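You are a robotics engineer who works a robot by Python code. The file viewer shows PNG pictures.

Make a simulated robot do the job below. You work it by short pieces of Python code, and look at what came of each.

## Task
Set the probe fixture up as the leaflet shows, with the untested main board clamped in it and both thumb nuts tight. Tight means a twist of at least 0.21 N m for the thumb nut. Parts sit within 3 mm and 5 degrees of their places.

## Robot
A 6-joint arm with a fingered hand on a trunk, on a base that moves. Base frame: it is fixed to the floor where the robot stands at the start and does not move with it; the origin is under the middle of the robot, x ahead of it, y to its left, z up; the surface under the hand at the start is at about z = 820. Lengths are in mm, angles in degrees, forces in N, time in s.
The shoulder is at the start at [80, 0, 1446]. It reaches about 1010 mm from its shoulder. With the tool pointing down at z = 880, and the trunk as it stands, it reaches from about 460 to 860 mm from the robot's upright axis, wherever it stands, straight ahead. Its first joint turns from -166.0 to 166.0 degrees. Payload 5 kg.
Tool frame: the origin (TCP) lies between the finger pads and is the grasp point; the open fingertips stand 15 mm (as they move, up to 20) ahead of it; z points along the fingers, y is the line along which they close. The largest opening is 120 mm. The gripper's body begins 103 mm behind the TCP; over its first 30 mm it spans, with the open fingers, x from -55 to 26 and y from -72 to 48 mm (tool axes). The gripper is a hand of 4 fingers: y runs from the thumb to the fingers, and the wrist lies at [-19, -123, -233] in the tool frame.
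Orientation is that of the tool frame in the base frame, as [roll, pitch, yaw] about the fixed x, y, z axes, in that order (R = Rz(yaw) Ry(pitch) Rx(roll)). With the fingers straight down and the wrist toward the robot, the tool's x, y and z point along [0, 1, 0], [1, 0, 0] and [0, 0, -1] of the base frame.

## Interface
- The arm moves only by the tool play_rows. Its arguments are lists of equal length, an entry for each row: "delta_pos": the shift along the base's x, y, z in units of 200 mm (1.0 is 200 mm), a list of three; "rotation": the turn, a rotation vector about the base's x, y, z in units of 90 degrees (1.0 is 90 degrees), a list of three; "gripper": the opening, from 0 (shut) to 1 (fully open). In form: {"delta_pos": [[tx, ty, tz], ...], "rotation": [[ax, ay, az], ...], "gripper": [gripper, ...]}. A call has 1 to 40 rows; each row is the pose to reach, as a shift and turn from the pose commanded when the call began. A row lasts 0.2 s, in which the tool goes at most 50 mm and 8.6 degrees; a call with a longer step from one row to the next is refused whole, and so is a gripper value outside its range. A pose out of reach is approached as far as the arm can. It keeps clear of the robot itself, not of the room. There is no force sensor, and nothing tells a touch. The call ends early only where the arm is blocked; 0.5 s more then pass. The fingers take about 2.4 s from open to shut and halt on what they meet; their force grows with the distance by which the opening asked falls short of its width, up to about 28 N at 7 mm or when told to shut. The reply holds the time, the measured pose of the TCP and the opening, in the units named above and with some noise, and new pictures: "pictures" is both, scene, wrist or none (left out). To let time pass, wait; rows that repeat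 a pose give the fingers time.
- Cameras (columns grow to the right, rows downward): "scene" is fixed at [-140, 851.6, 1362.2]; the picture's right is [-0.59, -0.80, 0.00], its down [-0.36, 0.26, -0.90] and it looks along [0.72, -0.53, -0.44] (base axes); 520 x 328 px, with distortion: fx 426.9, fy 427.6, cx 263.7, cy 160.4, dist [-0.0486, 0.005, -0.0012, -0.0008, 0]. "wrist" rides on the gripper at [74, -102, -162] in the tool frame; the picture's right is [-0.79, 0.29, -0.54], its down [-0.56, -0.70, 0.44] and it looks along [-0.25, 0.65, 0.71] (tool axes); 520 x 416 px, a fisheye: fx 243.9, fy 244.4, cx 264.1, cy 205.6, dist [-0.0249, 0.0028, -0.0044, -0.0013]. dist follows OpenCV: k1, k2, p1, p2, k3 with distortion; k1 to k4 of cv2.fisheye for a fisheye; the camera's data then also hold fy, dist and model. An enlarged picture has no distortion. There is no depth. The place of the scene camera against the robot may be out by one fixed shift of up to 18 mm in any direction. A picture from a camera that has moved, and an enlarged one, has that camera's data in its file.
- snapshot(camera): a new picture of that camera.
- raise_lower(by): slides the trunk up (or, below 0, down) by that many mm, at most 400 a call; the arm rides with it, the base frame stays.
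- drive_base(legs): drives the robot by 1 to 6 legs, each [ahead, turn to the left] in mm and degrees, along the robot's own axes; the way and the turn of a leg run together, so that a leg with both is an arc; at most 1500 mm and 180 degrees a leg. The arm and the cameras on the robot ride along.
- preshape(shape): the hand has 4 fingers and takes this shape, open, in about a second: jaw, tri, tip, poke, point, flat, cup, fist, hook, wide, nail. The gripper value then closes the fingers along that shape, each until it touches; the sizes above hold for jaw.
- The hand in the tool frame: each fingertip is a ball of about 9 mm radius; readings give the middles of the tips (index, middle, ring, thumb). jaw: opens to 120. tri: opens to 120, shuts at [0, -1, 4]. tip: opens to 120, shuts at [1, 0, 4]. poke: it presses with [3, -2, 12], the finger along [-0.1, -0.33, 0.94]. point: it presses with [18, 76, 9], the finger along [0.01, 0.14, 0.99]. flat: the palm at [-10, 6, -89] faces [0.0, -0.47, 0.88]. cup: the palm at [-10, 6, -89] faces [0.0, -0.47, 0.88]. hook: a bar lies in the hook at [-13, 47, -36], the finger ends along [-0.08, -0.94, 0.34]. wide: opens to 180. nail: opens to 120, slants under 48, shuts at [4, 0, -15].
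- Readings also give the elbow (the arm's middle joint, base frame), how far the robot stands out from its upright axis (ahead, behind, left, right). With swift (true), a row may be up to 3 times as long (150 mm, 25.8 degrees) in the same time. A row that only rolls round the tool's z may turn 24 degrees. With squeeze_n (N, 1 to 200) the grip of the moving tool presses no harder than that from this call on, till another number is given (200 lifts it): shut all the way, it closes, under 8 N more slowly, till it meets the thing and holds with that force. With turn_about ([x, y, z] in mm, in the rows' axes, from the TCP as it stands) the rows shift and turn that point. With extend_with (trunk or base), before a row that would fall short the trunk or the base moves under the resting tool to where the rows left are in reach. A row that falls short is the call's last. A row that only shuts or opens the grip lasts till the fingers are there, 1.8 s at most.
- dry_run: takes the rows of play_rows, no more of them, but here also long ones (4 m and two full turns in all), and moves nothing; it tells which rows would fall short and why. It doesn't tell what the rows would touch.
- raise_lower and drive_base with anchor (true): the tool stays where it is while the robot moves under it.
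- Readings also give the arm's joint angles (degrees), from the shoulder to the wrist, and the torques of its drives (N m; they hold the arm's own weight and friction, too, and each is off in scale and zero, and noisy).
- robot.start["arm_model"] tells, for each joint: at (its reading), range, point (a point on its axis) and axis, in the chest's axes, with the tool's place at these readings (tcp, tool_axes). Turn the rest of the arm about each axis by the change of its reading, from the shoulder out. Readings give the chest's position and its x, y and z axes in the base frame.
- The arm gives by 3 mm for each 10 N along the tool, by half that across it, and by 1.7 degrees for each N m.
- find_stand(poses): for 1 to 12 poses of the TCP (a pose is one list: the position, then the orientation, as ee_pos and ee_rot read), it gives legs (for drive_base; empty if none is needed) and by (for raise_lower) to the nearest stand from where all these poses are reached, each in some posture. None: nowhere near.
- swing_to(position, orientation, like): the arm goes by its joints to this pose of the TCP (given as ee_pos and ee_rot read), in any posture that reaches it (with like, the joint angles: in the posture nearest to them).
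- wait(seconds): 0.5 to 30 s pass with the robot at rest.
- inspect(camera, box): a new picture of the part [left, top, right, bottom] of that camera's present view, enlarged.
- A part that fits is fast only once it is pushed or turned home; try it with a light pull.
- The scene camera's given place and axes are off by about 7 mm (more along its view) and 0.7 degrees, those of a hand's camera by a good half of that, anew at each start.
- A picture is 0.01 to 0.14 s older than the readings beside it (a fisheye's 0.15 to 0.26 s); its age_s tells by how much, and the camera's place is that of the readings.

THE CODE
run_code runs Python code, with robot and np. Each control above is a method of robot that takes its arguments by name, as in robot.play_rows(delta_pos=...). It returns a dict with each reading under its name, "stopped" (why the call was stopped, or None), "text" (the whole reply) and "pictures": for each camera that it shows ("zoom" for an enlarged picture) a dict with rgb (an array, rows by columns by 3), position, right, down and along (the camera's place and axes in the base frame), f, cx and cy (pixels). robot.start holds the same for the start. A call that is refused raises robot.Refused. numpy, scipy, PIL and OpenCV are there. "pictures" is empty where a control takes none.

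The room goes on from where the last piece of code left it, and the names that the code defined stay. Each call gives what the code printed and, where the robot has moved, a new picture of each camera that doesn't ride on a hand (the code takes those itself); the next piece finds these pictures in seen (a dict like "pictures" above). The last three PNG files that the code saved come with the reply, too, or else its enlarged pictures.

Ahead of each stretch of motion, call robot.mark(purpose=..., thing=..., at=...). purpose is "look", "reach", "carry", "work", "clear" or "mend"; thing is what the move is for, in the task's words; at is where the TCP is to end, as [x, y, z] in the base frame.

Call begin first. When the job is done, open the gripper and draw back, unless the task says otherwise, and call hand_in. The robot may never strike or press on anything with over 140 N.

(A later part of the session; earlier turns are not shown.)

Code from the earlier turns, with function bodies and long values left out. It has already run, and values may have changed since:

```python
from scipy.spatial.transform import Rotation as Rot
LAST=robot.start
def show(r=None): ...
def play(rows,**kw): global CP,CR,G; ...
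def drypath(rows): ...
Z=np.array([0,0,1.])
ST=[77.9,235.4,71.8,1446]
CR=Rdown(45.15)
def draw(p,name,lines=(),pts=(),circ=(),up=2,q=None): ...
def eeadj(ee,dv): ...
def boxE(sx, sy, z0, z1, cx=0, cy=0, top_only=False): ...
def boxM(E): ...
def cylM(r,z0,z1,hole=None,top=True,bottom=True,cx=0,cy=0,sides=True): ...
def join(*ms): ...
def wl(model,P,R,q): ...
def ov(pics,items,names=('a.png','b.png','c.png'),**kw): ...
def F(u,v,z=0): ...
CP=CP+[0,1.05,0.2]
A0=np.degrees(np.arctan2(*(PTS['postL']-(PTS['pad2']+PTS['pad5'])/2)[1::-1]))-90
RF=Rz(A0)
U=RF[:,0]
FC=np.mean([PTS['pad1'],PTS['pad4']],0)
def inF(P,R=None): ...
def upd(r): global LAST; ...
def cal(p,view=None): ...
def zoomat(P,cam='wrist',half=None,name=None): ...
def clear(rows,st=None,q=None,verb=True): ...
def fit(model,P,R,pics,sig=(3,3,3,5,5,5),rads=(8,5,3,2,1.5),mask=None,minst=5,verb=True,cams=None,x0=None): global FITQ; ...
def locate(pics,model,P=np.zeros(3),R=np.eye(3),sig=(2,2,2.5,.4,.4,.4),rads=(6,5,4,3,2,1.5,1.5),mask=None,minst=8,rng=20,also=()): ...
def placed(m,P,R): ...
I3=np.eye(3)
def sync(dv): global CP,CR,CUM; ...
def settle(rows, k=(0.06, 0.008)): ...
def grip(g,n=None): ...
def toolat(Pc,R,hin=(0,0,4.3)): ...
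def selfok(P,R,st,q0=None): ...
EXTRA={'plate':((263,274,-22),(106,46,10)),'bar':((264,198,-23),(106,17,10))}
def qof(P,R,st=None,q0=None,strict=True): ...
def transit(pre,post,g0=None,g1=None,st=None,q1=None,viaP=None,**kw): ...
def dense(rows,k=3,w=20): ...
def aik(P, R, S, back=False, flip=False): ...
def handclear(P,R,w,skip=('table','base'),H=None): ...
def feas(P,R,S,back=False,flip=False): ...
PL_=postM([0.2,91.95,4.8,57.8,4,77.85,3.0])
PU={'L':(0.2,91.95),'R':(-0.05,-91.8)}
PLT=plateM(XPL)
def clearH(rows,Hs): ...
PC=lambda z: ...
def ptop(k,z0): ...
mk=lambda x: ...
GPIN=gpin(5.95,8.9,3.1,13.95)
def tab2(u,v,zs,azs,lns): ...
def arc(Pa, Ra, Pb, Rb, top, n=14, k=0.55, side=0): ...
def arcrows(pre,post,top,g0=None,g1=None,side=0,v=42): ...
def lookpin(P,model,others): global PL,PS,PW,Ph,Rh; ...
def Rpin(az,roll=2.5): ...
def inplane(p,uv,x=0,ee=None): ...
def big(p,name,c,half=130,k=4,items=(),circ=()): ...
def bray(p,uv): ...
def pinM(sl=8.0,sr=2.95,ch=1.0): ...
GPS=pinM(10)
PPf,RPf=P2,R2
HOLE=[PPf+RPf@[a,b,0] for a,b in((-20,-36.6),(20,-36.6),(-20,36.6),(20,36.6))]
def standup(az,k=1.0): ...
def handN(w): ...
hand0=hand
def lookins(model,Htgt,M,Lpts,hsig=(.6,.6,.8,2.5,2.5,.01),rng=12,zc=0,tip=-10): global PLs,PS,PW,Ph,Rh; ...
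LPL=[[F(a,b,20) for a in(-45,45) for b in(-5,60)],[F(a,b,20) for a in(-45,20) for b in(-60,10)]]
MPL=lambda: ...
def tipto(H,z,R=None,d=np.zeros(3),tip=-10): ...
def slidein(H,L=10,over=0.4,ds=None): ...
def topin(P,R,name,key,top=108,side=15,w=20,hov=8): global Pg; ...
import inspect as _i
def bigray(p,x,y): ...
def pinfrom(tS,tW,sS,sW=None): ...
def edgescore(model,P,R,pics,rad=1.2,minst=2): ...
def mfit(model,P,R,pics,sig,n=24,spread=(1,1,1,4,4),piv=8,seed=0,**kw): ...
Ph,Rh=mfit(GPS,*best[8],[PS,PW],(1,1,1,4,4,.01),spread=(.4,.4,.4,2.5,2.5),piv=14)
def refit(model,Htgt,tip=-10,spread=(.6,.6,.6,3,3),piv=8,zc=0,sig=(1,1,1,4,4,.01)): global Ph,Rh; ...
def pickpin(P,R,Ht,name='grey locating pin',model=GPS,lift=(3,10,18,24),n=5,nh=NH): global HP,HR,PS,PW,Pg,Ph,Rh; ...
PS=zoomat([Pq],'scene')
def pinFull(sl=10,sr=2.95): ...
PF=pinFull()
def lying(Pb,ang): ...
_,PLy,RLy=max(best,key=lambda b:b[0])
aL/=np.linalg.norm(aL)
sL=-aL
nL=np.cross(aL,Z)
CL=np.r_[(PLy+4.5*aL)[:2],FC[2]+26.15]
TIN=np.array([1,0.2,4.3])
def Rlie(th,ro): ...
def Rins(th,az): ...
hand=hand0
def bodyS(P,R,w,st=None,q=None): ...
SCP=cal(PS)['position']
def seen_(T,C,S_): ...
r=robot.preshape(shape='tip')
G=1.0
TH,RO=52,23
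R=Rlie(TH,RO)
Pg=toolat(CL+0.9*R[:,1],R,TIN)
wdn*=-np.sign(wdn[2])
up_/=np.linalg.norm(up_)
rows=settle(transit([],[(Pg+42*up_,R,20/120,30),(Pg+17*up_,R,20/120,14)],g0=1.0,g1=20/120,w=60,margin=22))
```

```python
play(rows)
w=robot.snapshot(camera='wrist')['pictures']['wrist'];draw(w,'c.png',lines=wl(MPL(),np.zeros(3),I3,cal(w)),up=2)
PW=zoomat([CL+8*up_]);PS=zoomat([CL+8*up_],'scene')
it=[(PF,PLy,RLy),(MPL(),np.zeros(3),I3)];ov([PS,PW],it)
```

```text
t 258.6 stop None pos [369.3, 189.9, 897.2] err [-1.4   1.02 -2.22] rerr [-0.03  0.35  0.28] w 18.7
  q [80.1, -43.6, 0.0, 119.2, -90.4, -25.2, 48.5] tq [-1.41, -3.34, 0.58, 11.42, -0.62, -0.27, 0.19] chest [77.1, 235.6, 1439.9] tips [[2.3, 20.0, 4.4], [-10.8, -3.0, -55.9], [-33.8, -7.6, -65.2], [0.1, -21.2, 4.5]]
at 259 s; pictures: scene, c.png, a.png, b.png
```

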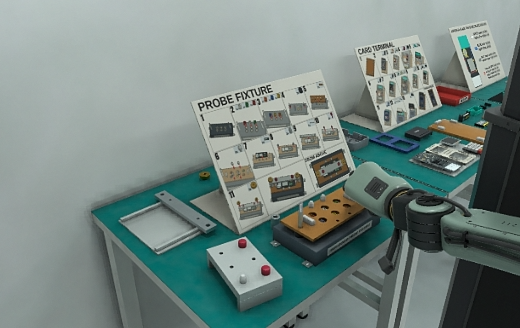

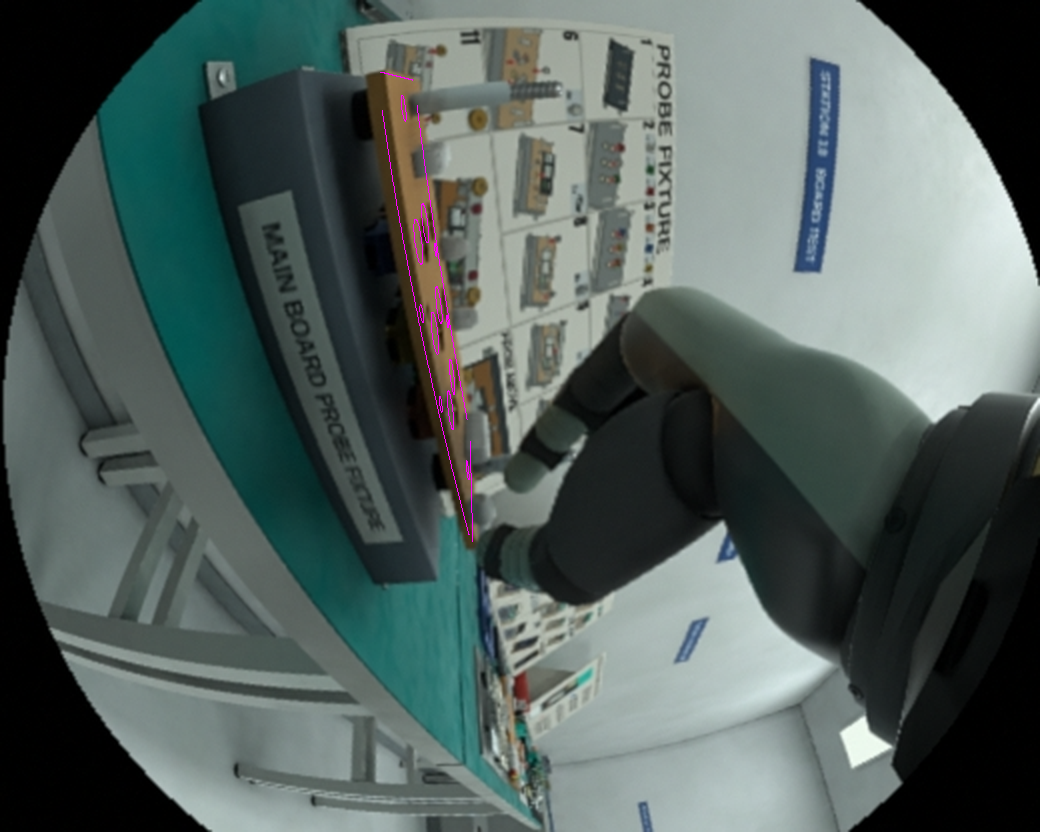

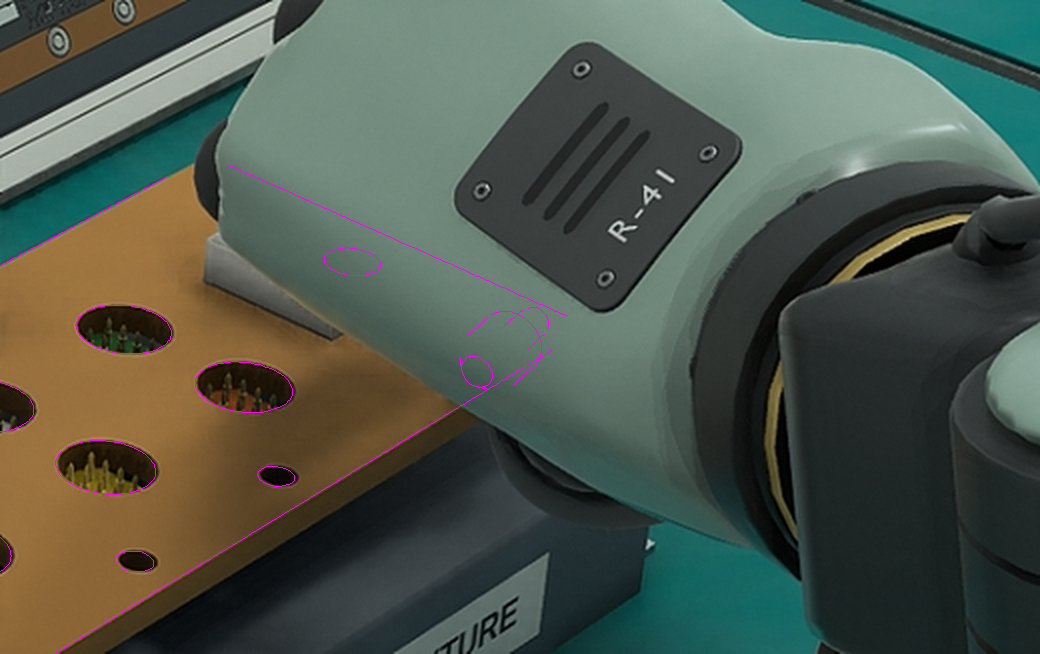

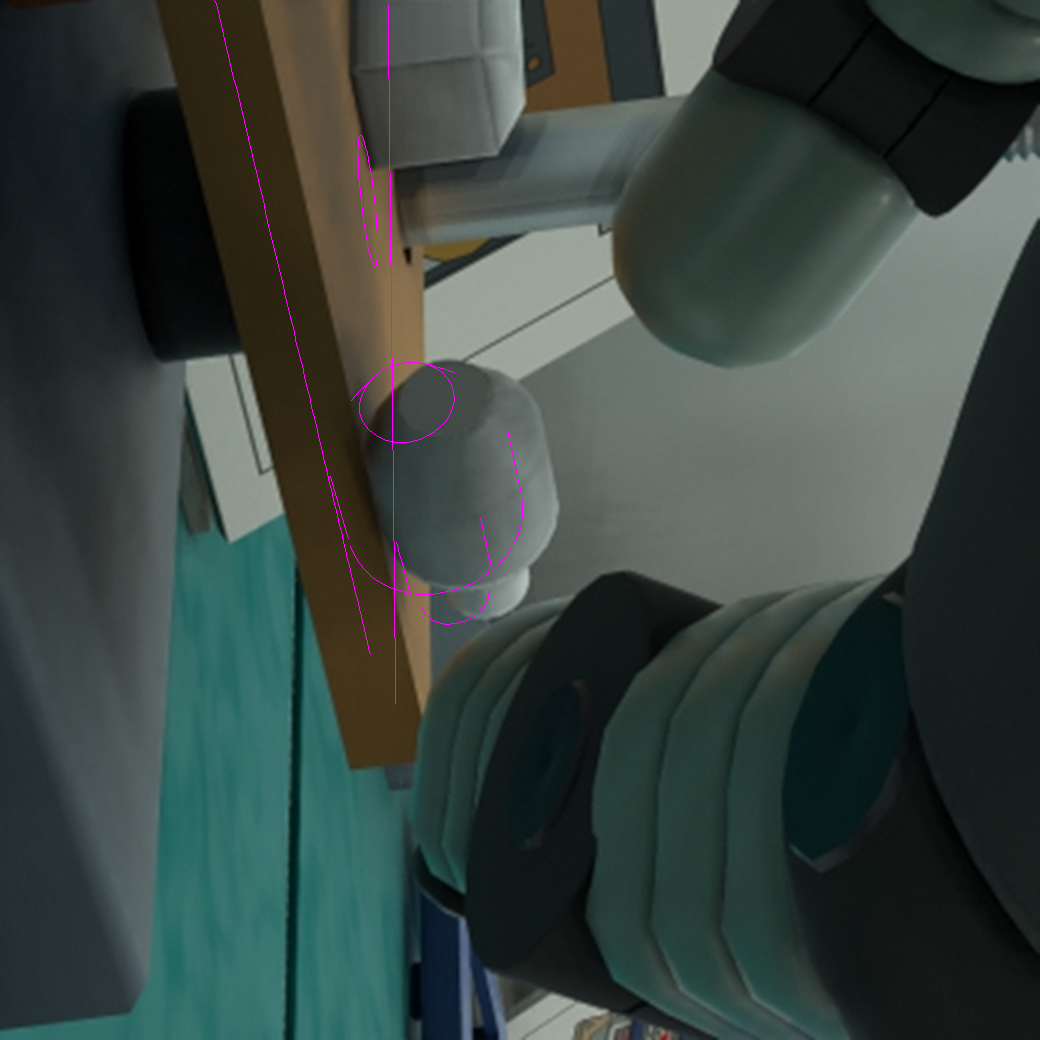

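```python
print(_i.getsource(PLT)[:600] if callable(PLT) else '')
PB=placed(boxM(boxE(210,90,-6,0)),PPf,RPf)
Mg=join(PB,placed(PL_,FC,RF) if False else placed(ptop('L',58.5),FC,RF),placed(cylM(4.8,24,57,top=False,bottom=False,cx=PU['L'][0],cy=PU['L'][1]),FC,RF),placed(GPIN,HOLE[0],I3),placed(GPIN,HOLE[1],I3),placed(PF,PLy,RLy))
Z1=zoomat([F(0,92,20),F(0,92,78)]);Z2=zoomat([F(-45,104,14),F(-45,60,20),F(0,92,30)]);Z3=zoomat([HOLE[0],HOLE[1],F(-45,0,20)])
dv=locate([PW,Z1,Z2,Z3],Mg,rng=26,minst=3,rads=(16,12,8,6,4,3,2,1.5,1.5),sig=(3,3,3,.6,.6,.6))
ov([PW,Z1,Z2],[(Mg,np.zeros(3),I3)])
```

```text
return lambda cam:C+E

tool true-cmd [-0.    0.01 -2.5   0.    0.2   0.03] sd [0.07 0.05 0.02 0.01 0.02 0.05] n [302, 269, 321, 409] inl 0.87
at 259 s; pictures: a.png, b.png, c.png
```

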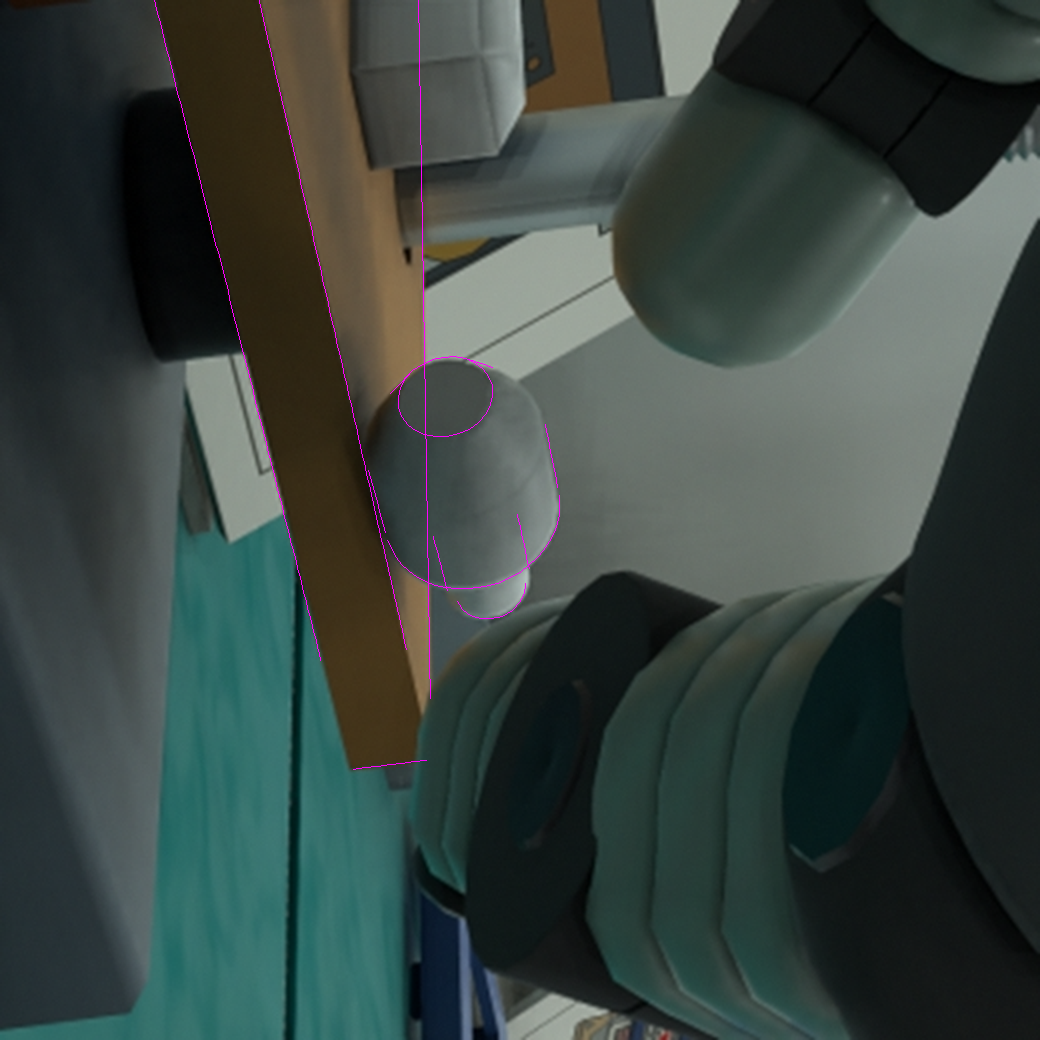

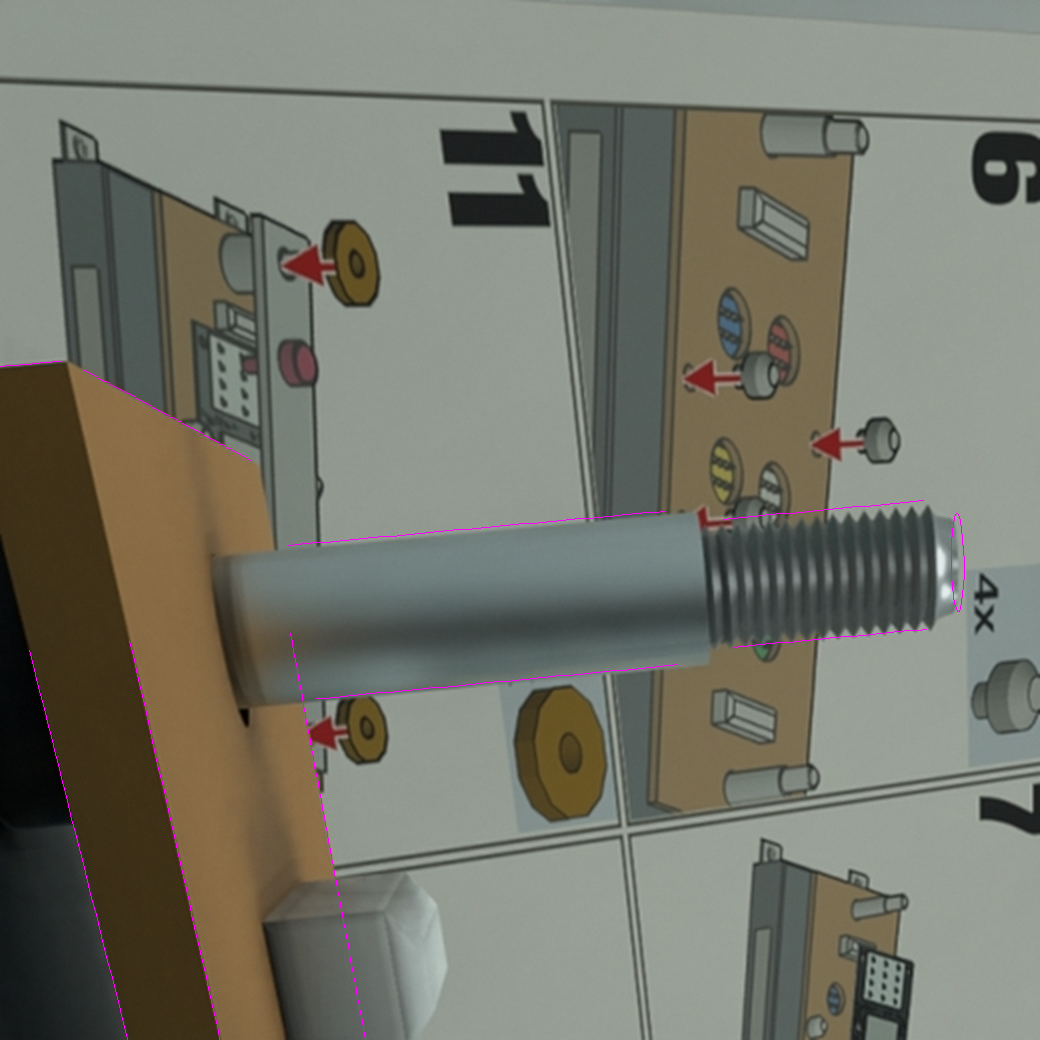

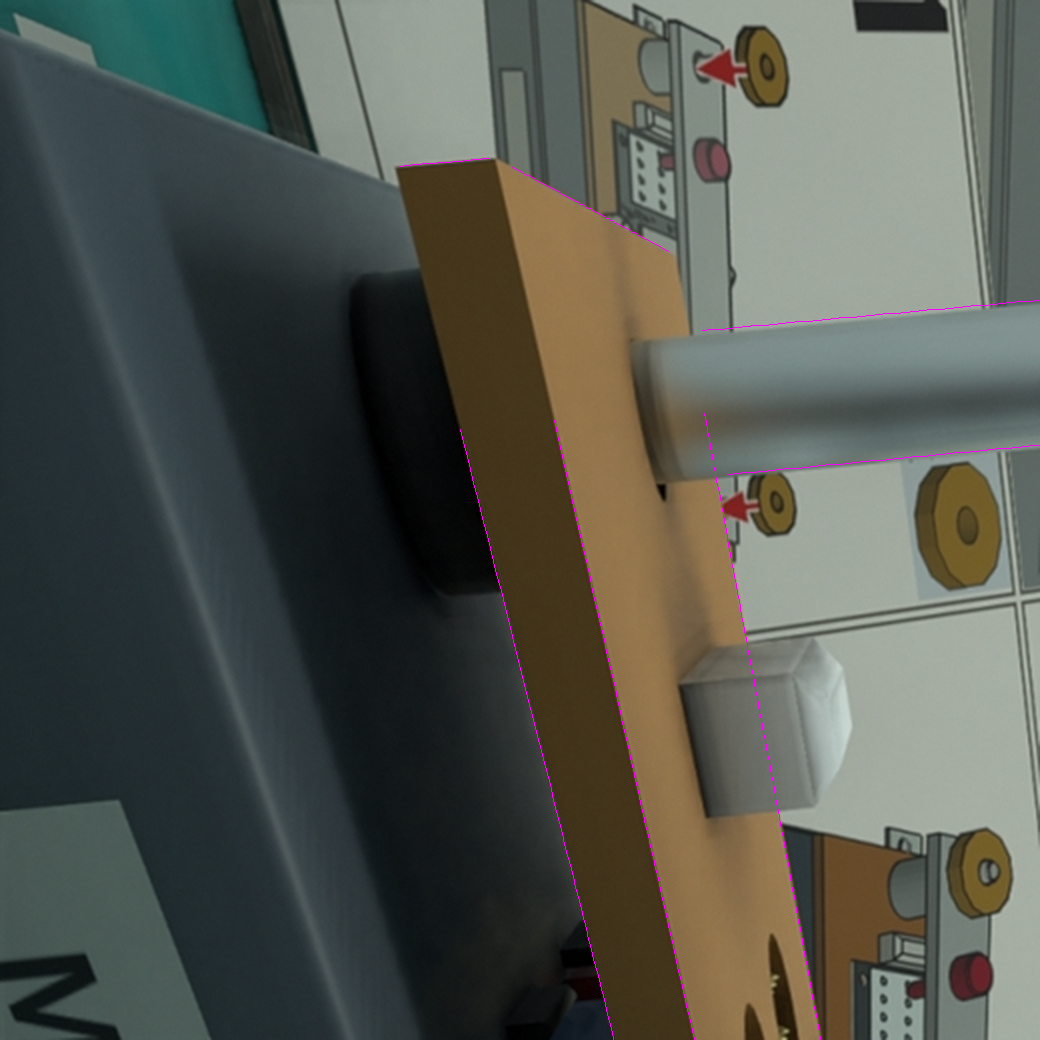

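```python
sync(dv);Ml=Mg
play(settle([(Pg+d*up_,R,G) for d in (9,4,1.2,0.3)]))
def lookL():
    global PW,dv,Ph,Rh
    PW=zoomat([CL]);Z1=zoomat([F(0,92,20),F(0,92,78)]);Z2=zoomat([F(-45,104,14),F(-45,60,20),F(0,92,30)]);Z3=zoomat([F(-45,-30,14),F(-45,20,20)])
    dv=locate([PW,Z1,Z2,Z3],Mg,rng=20,minst=3,rads=(12,8,6,4,3,2,1.5,1.5),sig=(2,2,2,.4,.4,.4));Pe,Re=eeadj((CP,CR),dv)
    print('pin centre in tool',Re.T@(CL-Pe),'axis',Re.T@sL)
    tips=np.array(LAST['fingertips'])[[0,3]];q=cal(PW)
    draw(PW,'a.png',lines=wl(Mg,np.zeros(3),I3,q),circ=[(Pe+Re@t,9) for t in tips],pts=[Pe+Re@TIN,CL])
lookL()
```

```text
t 259.9 stop None pos [376.1, 187.7, 886.7] err [-1.79  1.77  2.06] rerr [-0.03  0.35  0.28] w 18.7
  q [82.2, -42.1, 0.0, 116.9, -92.9, -23.2, 50.6] tq [-1.49, -2.97, 0.77, 11.48, -0.52, -0.37, 0.2] chest [77.1, 235.5, 1439.9] tips [[2.3, 20.0, 4.4], [-10.8, -3.0, -55.9], [-33.8, -7.6, -65.2], [0.1, -21.2, 4.5]]
tool true-cmd [-0.88  0.93  1.17 -0.01  0.18 -0.15] sd [0.1  0.07 0.02 0.01 0.02 0.08] n [264, 245, 319, 360] inl 0.93
pin centre in tool [ 1.54 -0.55  6.24] axis [-0.62  0.    0.79]
at 260 s; pictures: scene, a.png
```

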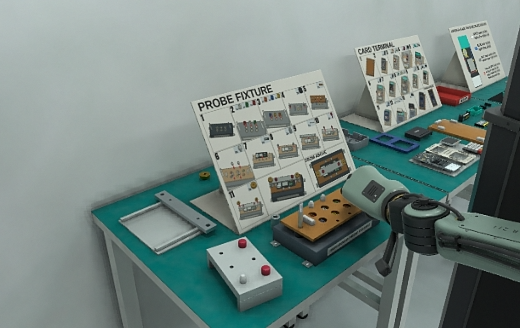

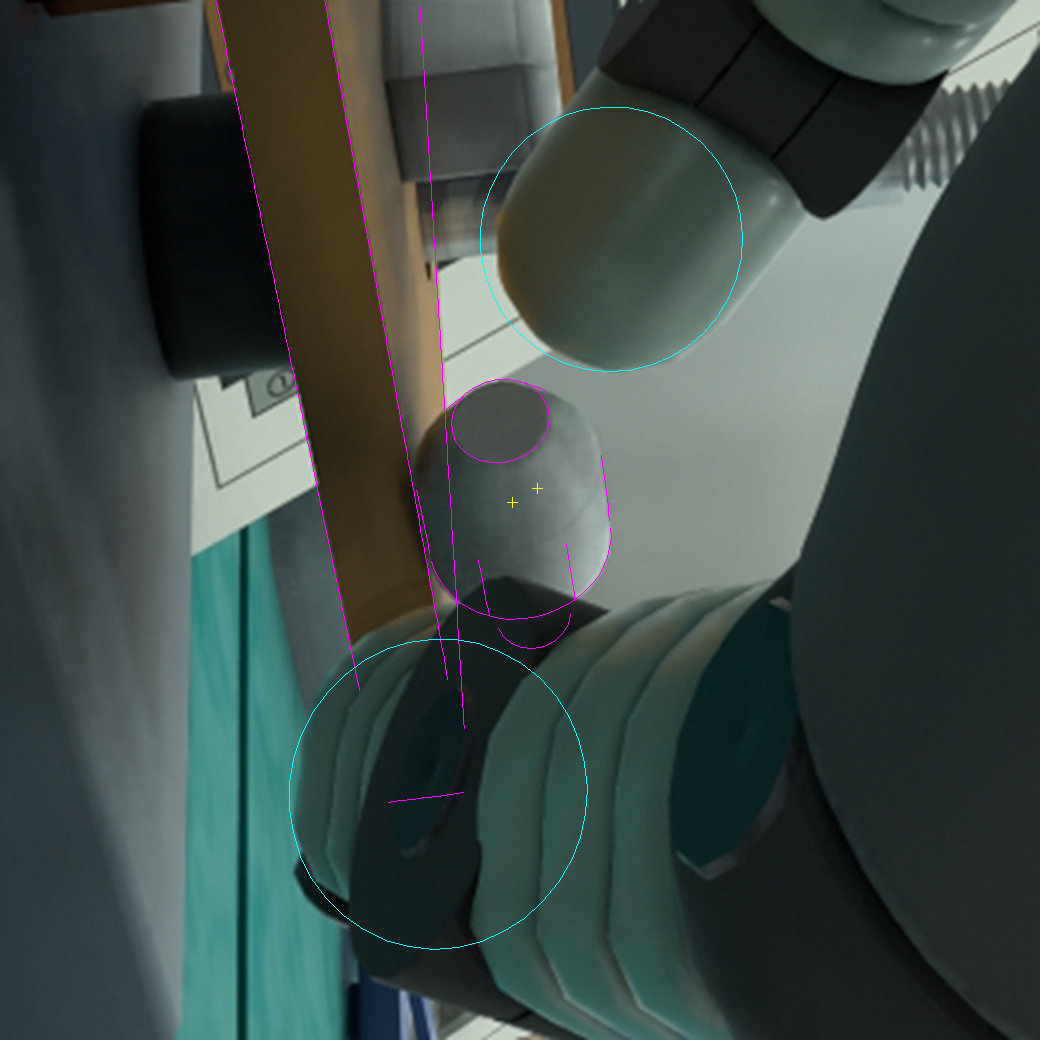

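```python
sync(dv);play(settle([(Pg+0.15*up_,R,G)]));lookL()
```

```text
t 260.6 stop None pos [377.4, 186.3, 884.5] err [-0.55  0.4  -0.01] rerr [-0.42 -0.06  0.29] w 18.7
  q [82.3, -41.8, 0.0, 116.0, -95.4, -23.3, 53.0] tq [-2.11, -3.43, 0.56, 11.46, -0.55, -0.57, 0.16] chest [77.2, 235.6, 1439.9] tips [[2.3, 20.0, 4.4], [-10.8, -3.0, -55.9], [-33.8, -7.6, -65.2], [0.1, -21.2, 4.5]]
tool true-cmd [ 1.06 -0.14 -0.58 -0.36 -0.22 -0.14] sd [0.11 0.08 0.02 0.01 0.02 0.1 ] n [273, 285, 354, 364] inl 0.94
pin centre in tool [ 0.63 -1.39  3.53] axis [-0.61 -0.    0.79]
at 261 s; pictures: scene, a.png
```

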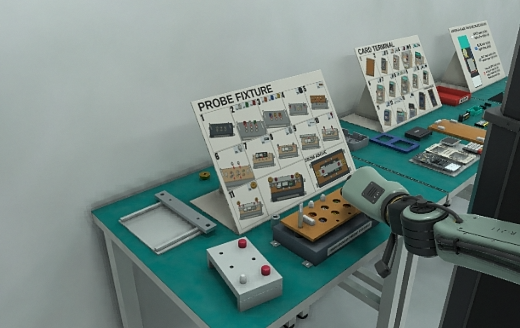

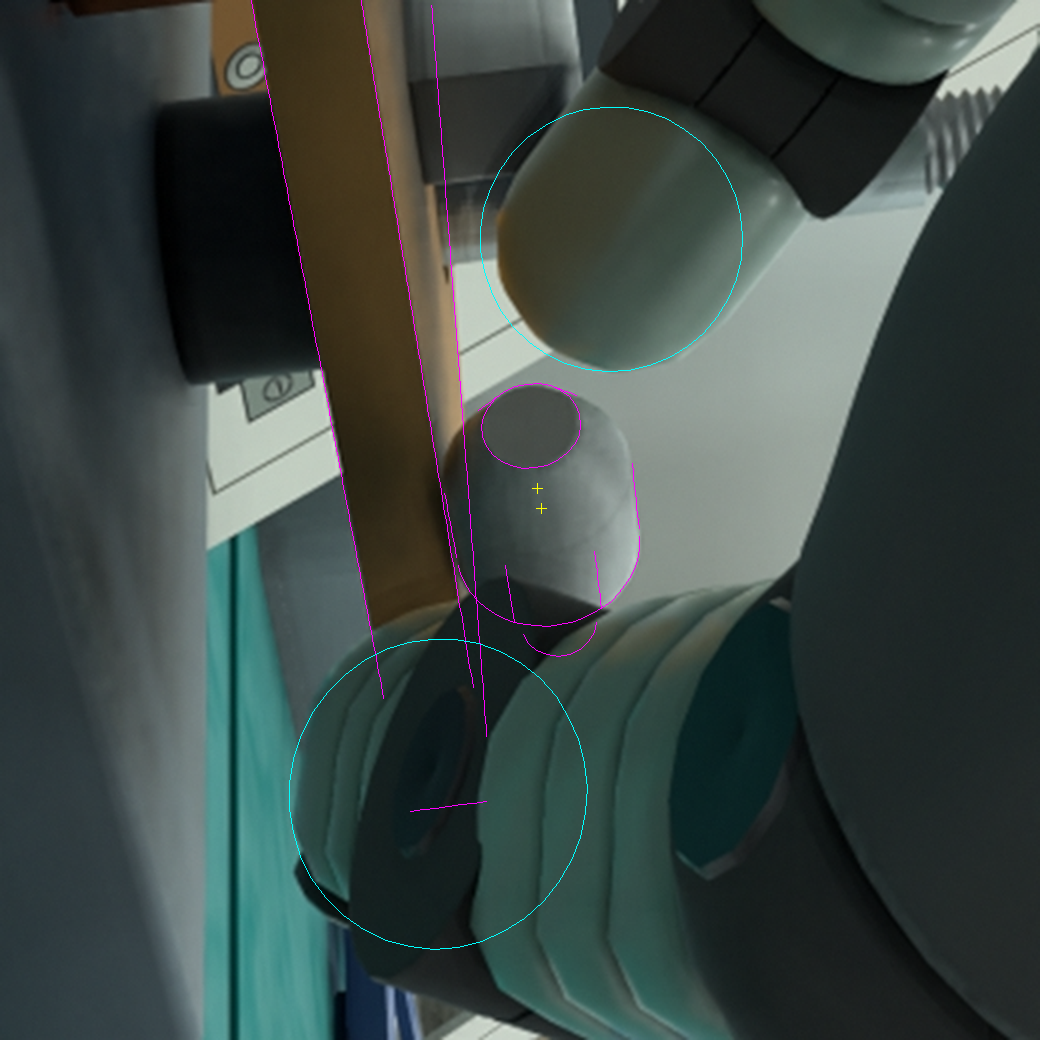

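```python
sync(dv);grip(0,3)
def lookheld(P0,R0,spread=(.8,.8,.8,3,3),sig=(1,1,1,4,4,4),n=30,pics=None):
    global Ph,Rh
    out=[];rg=np.random.default_rng(0);pics=pics or [PW]
    for i in range(n):
        R_=Rot.from_rotvec(np.radians(rg.normal(size=3)*spread[3]*(i>0))).as_matrix()@R0;P_=P0+4.5*R0[:,2]-4.5*R_[:,2]+rg.normal(size=3)*spread[:3]*(i>0)
        P2,R2=fit(PF,P_,R_,pics,sig=sig,minst=2,rads=(4,3,2,1.5),verb=False);out.append((edgescore(PF,P2,R2,pics),P2,R2))
    out.sort(key=lambda o:-o[0])
    for s,P2,R2 in out[:4]: print(round(s),'centre',CR.T@(P2+4.5*R2[:,2]-CP),'axis',(-CR.T@R2[:,2]).round(3))
    _,Ph,Rh=out[0]
PW=zoomat([CL]);lookheld(PLy+1.5*nL,RLy);big(PW,'a.png',CL,174,3,[(PF,Ph,Rh),(PB,np.zeros(3),I3)])
```

```text
t 261.9 stop None pos [377.1, 186.3, 884.4] err [-1.91  0.54  0.47] rerr [-0.06  0.16  0.43] w 9.1
  q [82.3, -41.8, 0.0, 116.1, -95.4, -23.3, 53.0] tq [-1.78, -2.85, 0.86, 11.5, -0.6, -0.54, 0.21] chest [77.1, 235.6, 1439.9] tips [[1.9, 12.4, 5.1], [-11.0, -3.9, -61.7], [-32.8, -8.5, -70.3], [-0.2, -14.9, 3.8]]
276 centre [ 0.85 -0.56  3.31] axis [-0.63  0.01  0.78]
271 centre [ 0.83 -0.18  3.8 ] axis [-0.61  0.03  0.79]
260 centre [ 0.99 -0.28  3.55] axis [-0.62  0.05  0.79]
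233 centre [ 1.06 -0.93  3.47] axis [-0.6  -0.02  0.8 ]
at 262 s; pictures: scene, a.png
```

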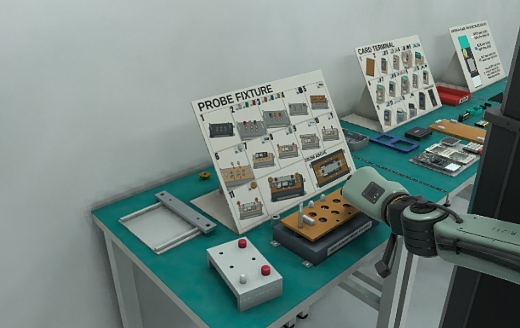

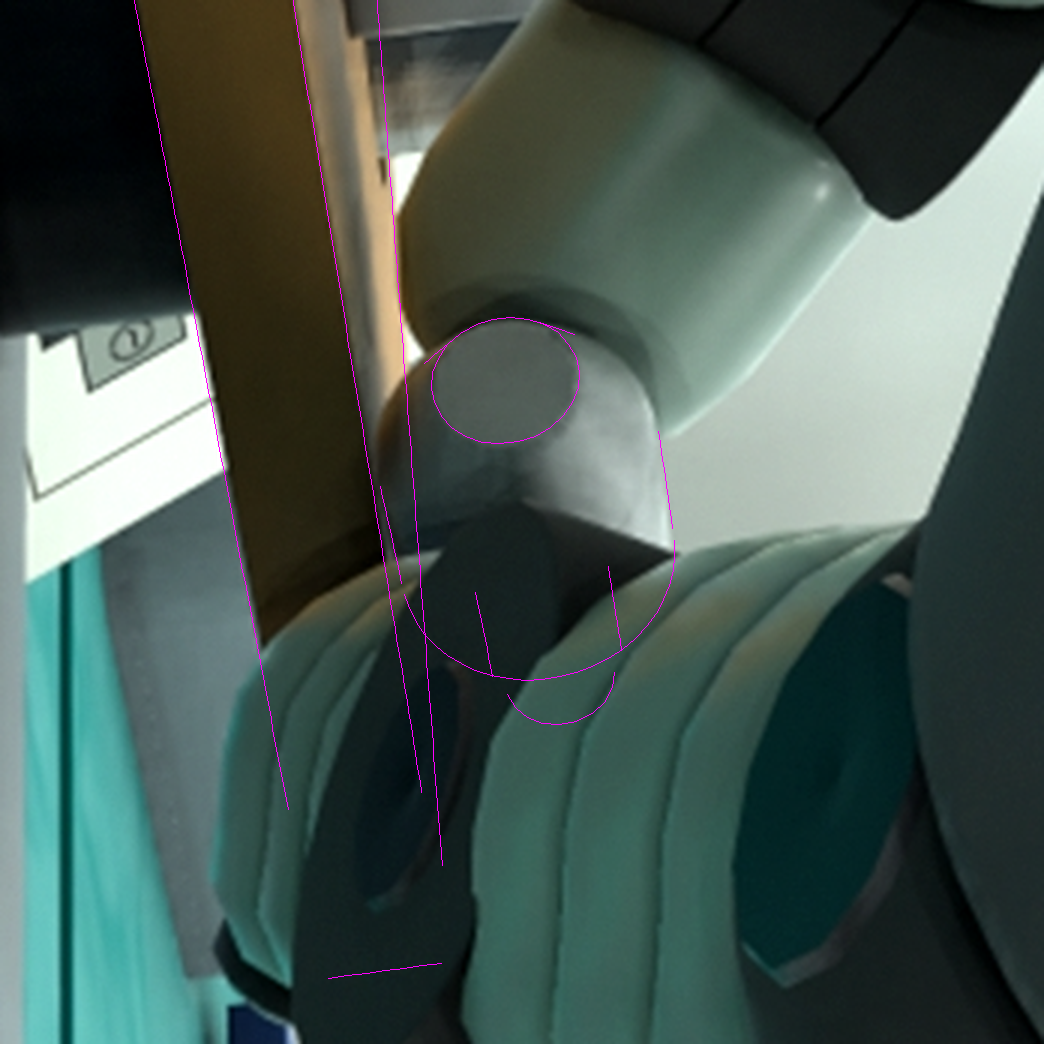

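```python
HP=CR.T@(Ph-CP);HR=CR.T@Rh;EXTRA.pop('pinL',None);H=HOLE[2]
def standR(R,k=1.0):
    a=R@HR[:,2];rv=np.cross(a,Z);rv*=np.arcsin(min(1,np.linalg.norm(rv)))/max(1e-9,np.linalg.norm(rv));return Rot.from_rotvec(k*rv).as_matrix()@R
R3=standR(Rins(52,-87));P3=H+15*Z-R3@HP;print(qof(P3,R3).round())
Hs=np.array([np.r_[HP+HR@[0,0,z],r] for z,r in((6,7.5),(-7,3.5))])
rows=settle(transit([(CP+5*Z,CR,0,8),(CP+15*Z+4*U,CR,0,14)],[(P3+9*Z,R3,0,16),(P3,R3,0,8)],w=10,held=Hs,margin=14))
print(len(rows),drypath(rows+[(P3-9*Z,R3,0)]));D=dense(rows,w=10);clear(D);print(clearH(D,Hs))
for P_,R_,g in rows: print(inF(P_+R_@HP),qof(P_,R_).round())
```

```text
[ 69. -40.   0. 130. -44. -62. 117.]
plan cost 215.4 lim 0.0 len 59.0 {'plateF': 10.0, 'stopR': 14.1}
20 every row is in reach
clear {'postR': (18.0, 5, 0), 'base': (12.7, 0, 15), 'plateF': (0.8, 0, 15), 'stopR': (5.1, 0, 2)} ikerr 0.0001 qend [ 69. -40.   0. 130. -44. -62. 117.] J6 min -62.0
{'base': (20.3, 0), 'plateF': (0.3, 0), 'stopR': (19.8, 4)}
uvz [-42.46 -81.15  30.61] [ 82. -42.   0. 116. -94. -24.  52.]
uvz [-39.81 -80.71  40.44] [ 81. -42.   0. 118. -90. -25.  48.]
uvz [-40.23 -78.57  45.06] [ 78. -42.   0. 120. -86. -29.  51.]
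uvz [-41.39 -75.83  47.2 ] [ 76. -42.   0. 121. -82. -34.  56.]
uvz [-42.26 -72.72  48.32] [ 74. -42.   0. 122. -78. -38.  60.]
uvz [-42.82 -69.2   48.74] [ 72. -42.   0. 124. -75. -42.  64.]
uvz [-43.06 -65.29  48.7 ] [ 71. -42.   0. 125. -72. -45.  69.]
uvz [-42.98 -61.05  48.4 ] [ 70. -41.   0. 126. -69. -48.  74.]
uvz [-42.62 -56.55  47.95] [ 69. -41.   0. 127. -66. -51.  78.]
uvz [-42.   -51.88  47.45] [ 68. -41.   0. 127. -63. -54.  83.]
uvz [-41.18 -47.1   46.95] [ 68. -40.   0. 128. -60. -56.  88.]
uvz [-40.22 -42.27  46.46] [ 67. -40.   0. 129. -57. -58.  94.]
uvz [-39.2  -37.4   45.96] [ 68. -40.   0. 130. -54. -60.  99.]
uvz [-38.21 -32.49  45.45] [ 68. -40.   0. 130. -51. -61. 104.]
uvz [-37.33 -27.51  44.89] [ 68. -40.   0. 131. -48. -62. 109.]
uvz [-36.66 -22.62  43.94] [ 69. -40.   0. 131. -45. -62. 114.]
uvz [-36.47 -20.74  38.82] [ 69. -40.   0. 131. -44. -62. 117.]
uvz [-36.47 -20.74  35.3 ] [ 69. -40.   0. 130. -44. -62. 117.]
uvz [-36.47 -20.74  35.11] [ 69. -40.   0. 130. -44. -62. 117.]
uvz [-36.47 -20.74  35.08] [ 69. -40.   0. 130. -44. -62. 117.]
at 262 s; pictures: scene
```

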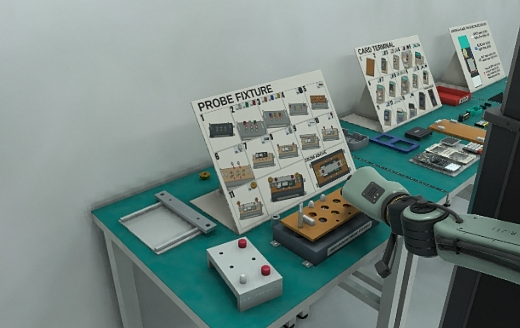

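```python
n=len(rows);sh_=np.interp(np.arange(n),[0,2,6,11,16,n],[0,4,11,11,0,0]);rows2=[(P_+s*U,R_,g) for (P_,R_,g),s in zip(rows,sh_)]
D=dense(rows2,w=10);b=clear(D)[0];print(drypath(rows2))
robot.mark(purpose='mend',thing='grey locating pin',at=[float(x) for x in P3])
play(rows2[:3])
PW=zoomat([CP+CR@TIN]);lookheld(CP+CR@HP,CR@HR);big(PW,'a.png',CP+CR@TIN,174,3,[(PF,Ph,Rh)])
```

```text
clear {'postR': (15.5, 8, 0), 'base': (12.7, 0, 15), 'plateF': (0.8, 0, 15), 'stopR': (5.1, 0, 2)} ikerr 0.0001 qend [ 69. -40.   0. 130. -44. -62. 117.] J6 min -62.0
every row is in reach
t 263.1 stop None pos [383.4, 189.4, 903.5] err [-2.12  0.62  0.45] rerr [0.47 0.22 0.51] w 9.1
  q [79.4, -41.8, 0.0, 120.2, -84.0, -27.9, 49.6] tq [-2.4, -3.24, 0.54, 11.74, -0.81, -0.25, 0.24] chest [77.1, 235.5, 1439.9] tips [[1.9, 12.4, 5.1], [-11.2, -3.3, -63.3], [-33.1, -7.4, -70.6], [-0.2, -14.9, 3.8]]
321 centre [ 1.38 -0.66  2.98] axis [-0.59  0.03  0.8 ]
309 centre [ 1.07 -1.18  3.04] axis [-0.61 -0.04  0.79]
305 centre [0.83 0.01 4.18] axis [-0.61  0.01  0.79]
296 centre [ 0.69 -0.03  4.3 ] axis [-0.63  0.01  0.78]
at 263 s; pictures: scene, a.png
```

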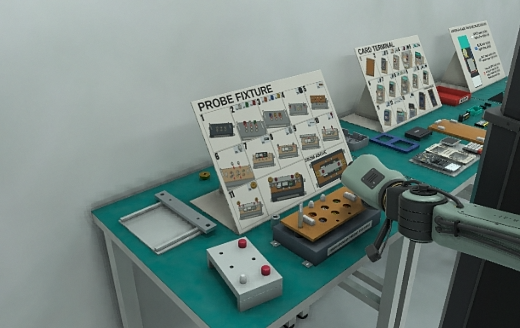

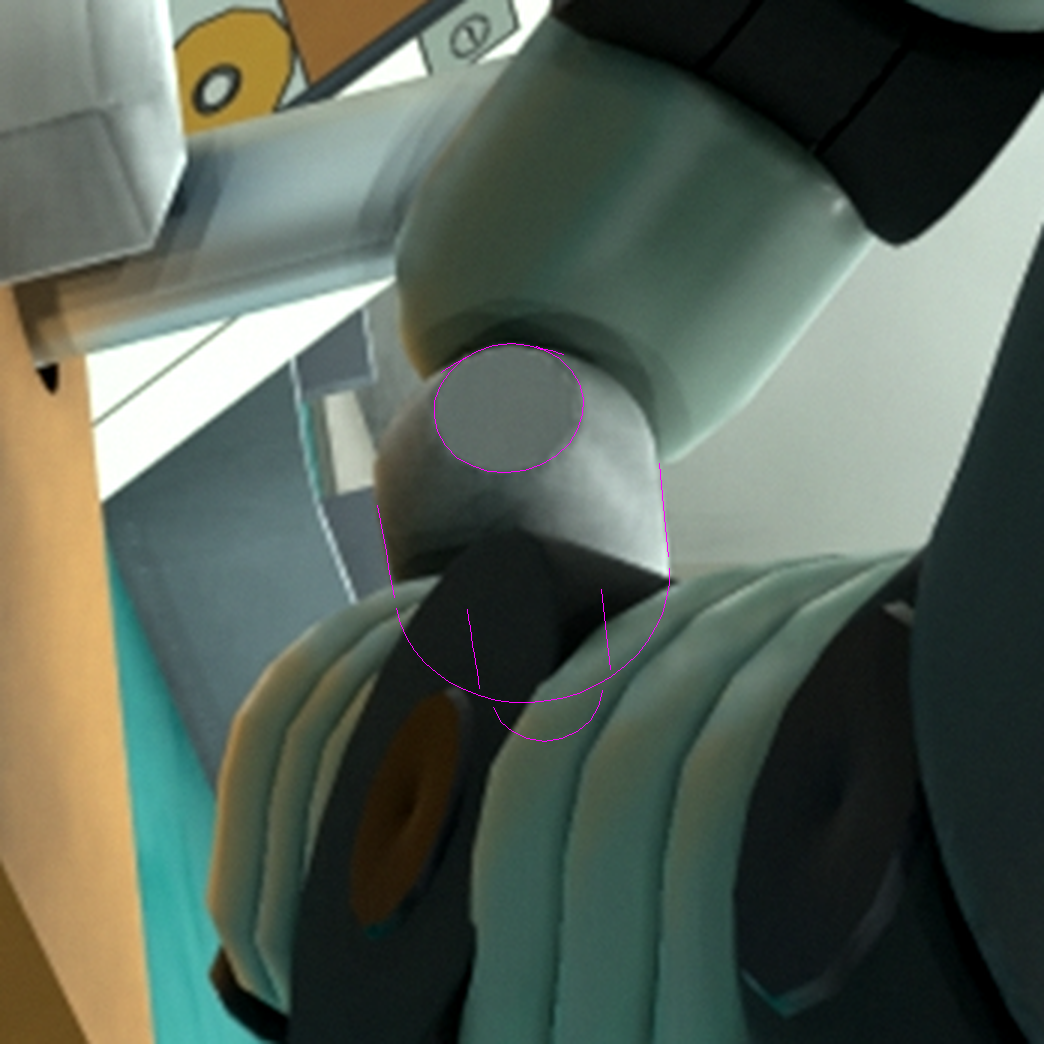

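```python
play(rows2[3:])
LP2=[[F(30,40,20),F(0,20,20)],[F(20,-40,20),F(0,-60,20)]]
w=robot.snapshot(camera='wrist')['pictures']['wrist'];draw(w,'c.png',lines=wl(MPL(),np.zeros(3),I3,cal(w)),up=2)
dv=lookins(GPS,H,MPL(),LPL)
```

```text
t 266.6 stop None pos [377.3, 241.0, 897.3] err [-1.34  1.77  0.89] rerr [-0.27 -0.57  0.01] w 9.1
  q [68.0, -39.9, 0.0, 130.0, -45.4, -61.9, 118.5] tq [-1.64, -2.1, 0.83, 11.38, -1.24, 0.47, 0.03] chest [77.2, 235.5, 1439.9] tips [[1.9, 12.4, 5.1], [-11.2, -3.3, -63.3], [-33.1, -7.4, -70.6], [-0.2, -14.9, 3.8]]
tool true-cmd [ 1.29  1.    0.45 -0.28 -0.13 -0.14] sd [0.04 0.06 0.14 0.07 0.08 0.03] n [706, 552, 236] inl 0.99
by hand pose: tip [1.42 0.77 5.45] axis [-0.1  0.3]
fit d [ 0.16  0.14  0.34 -0.28 -0.02  0.  ] sd [0.22 0.33 0.5  0.9  0.69 0.01] n [31, 68] inl 0.79
seen: tip [1.59 0.85 5.78] base [ 1.58  0.95 15.78] axis [-0.1  0.6]
at 267 s; pictures: scene, c.png, a.png, b.png
```

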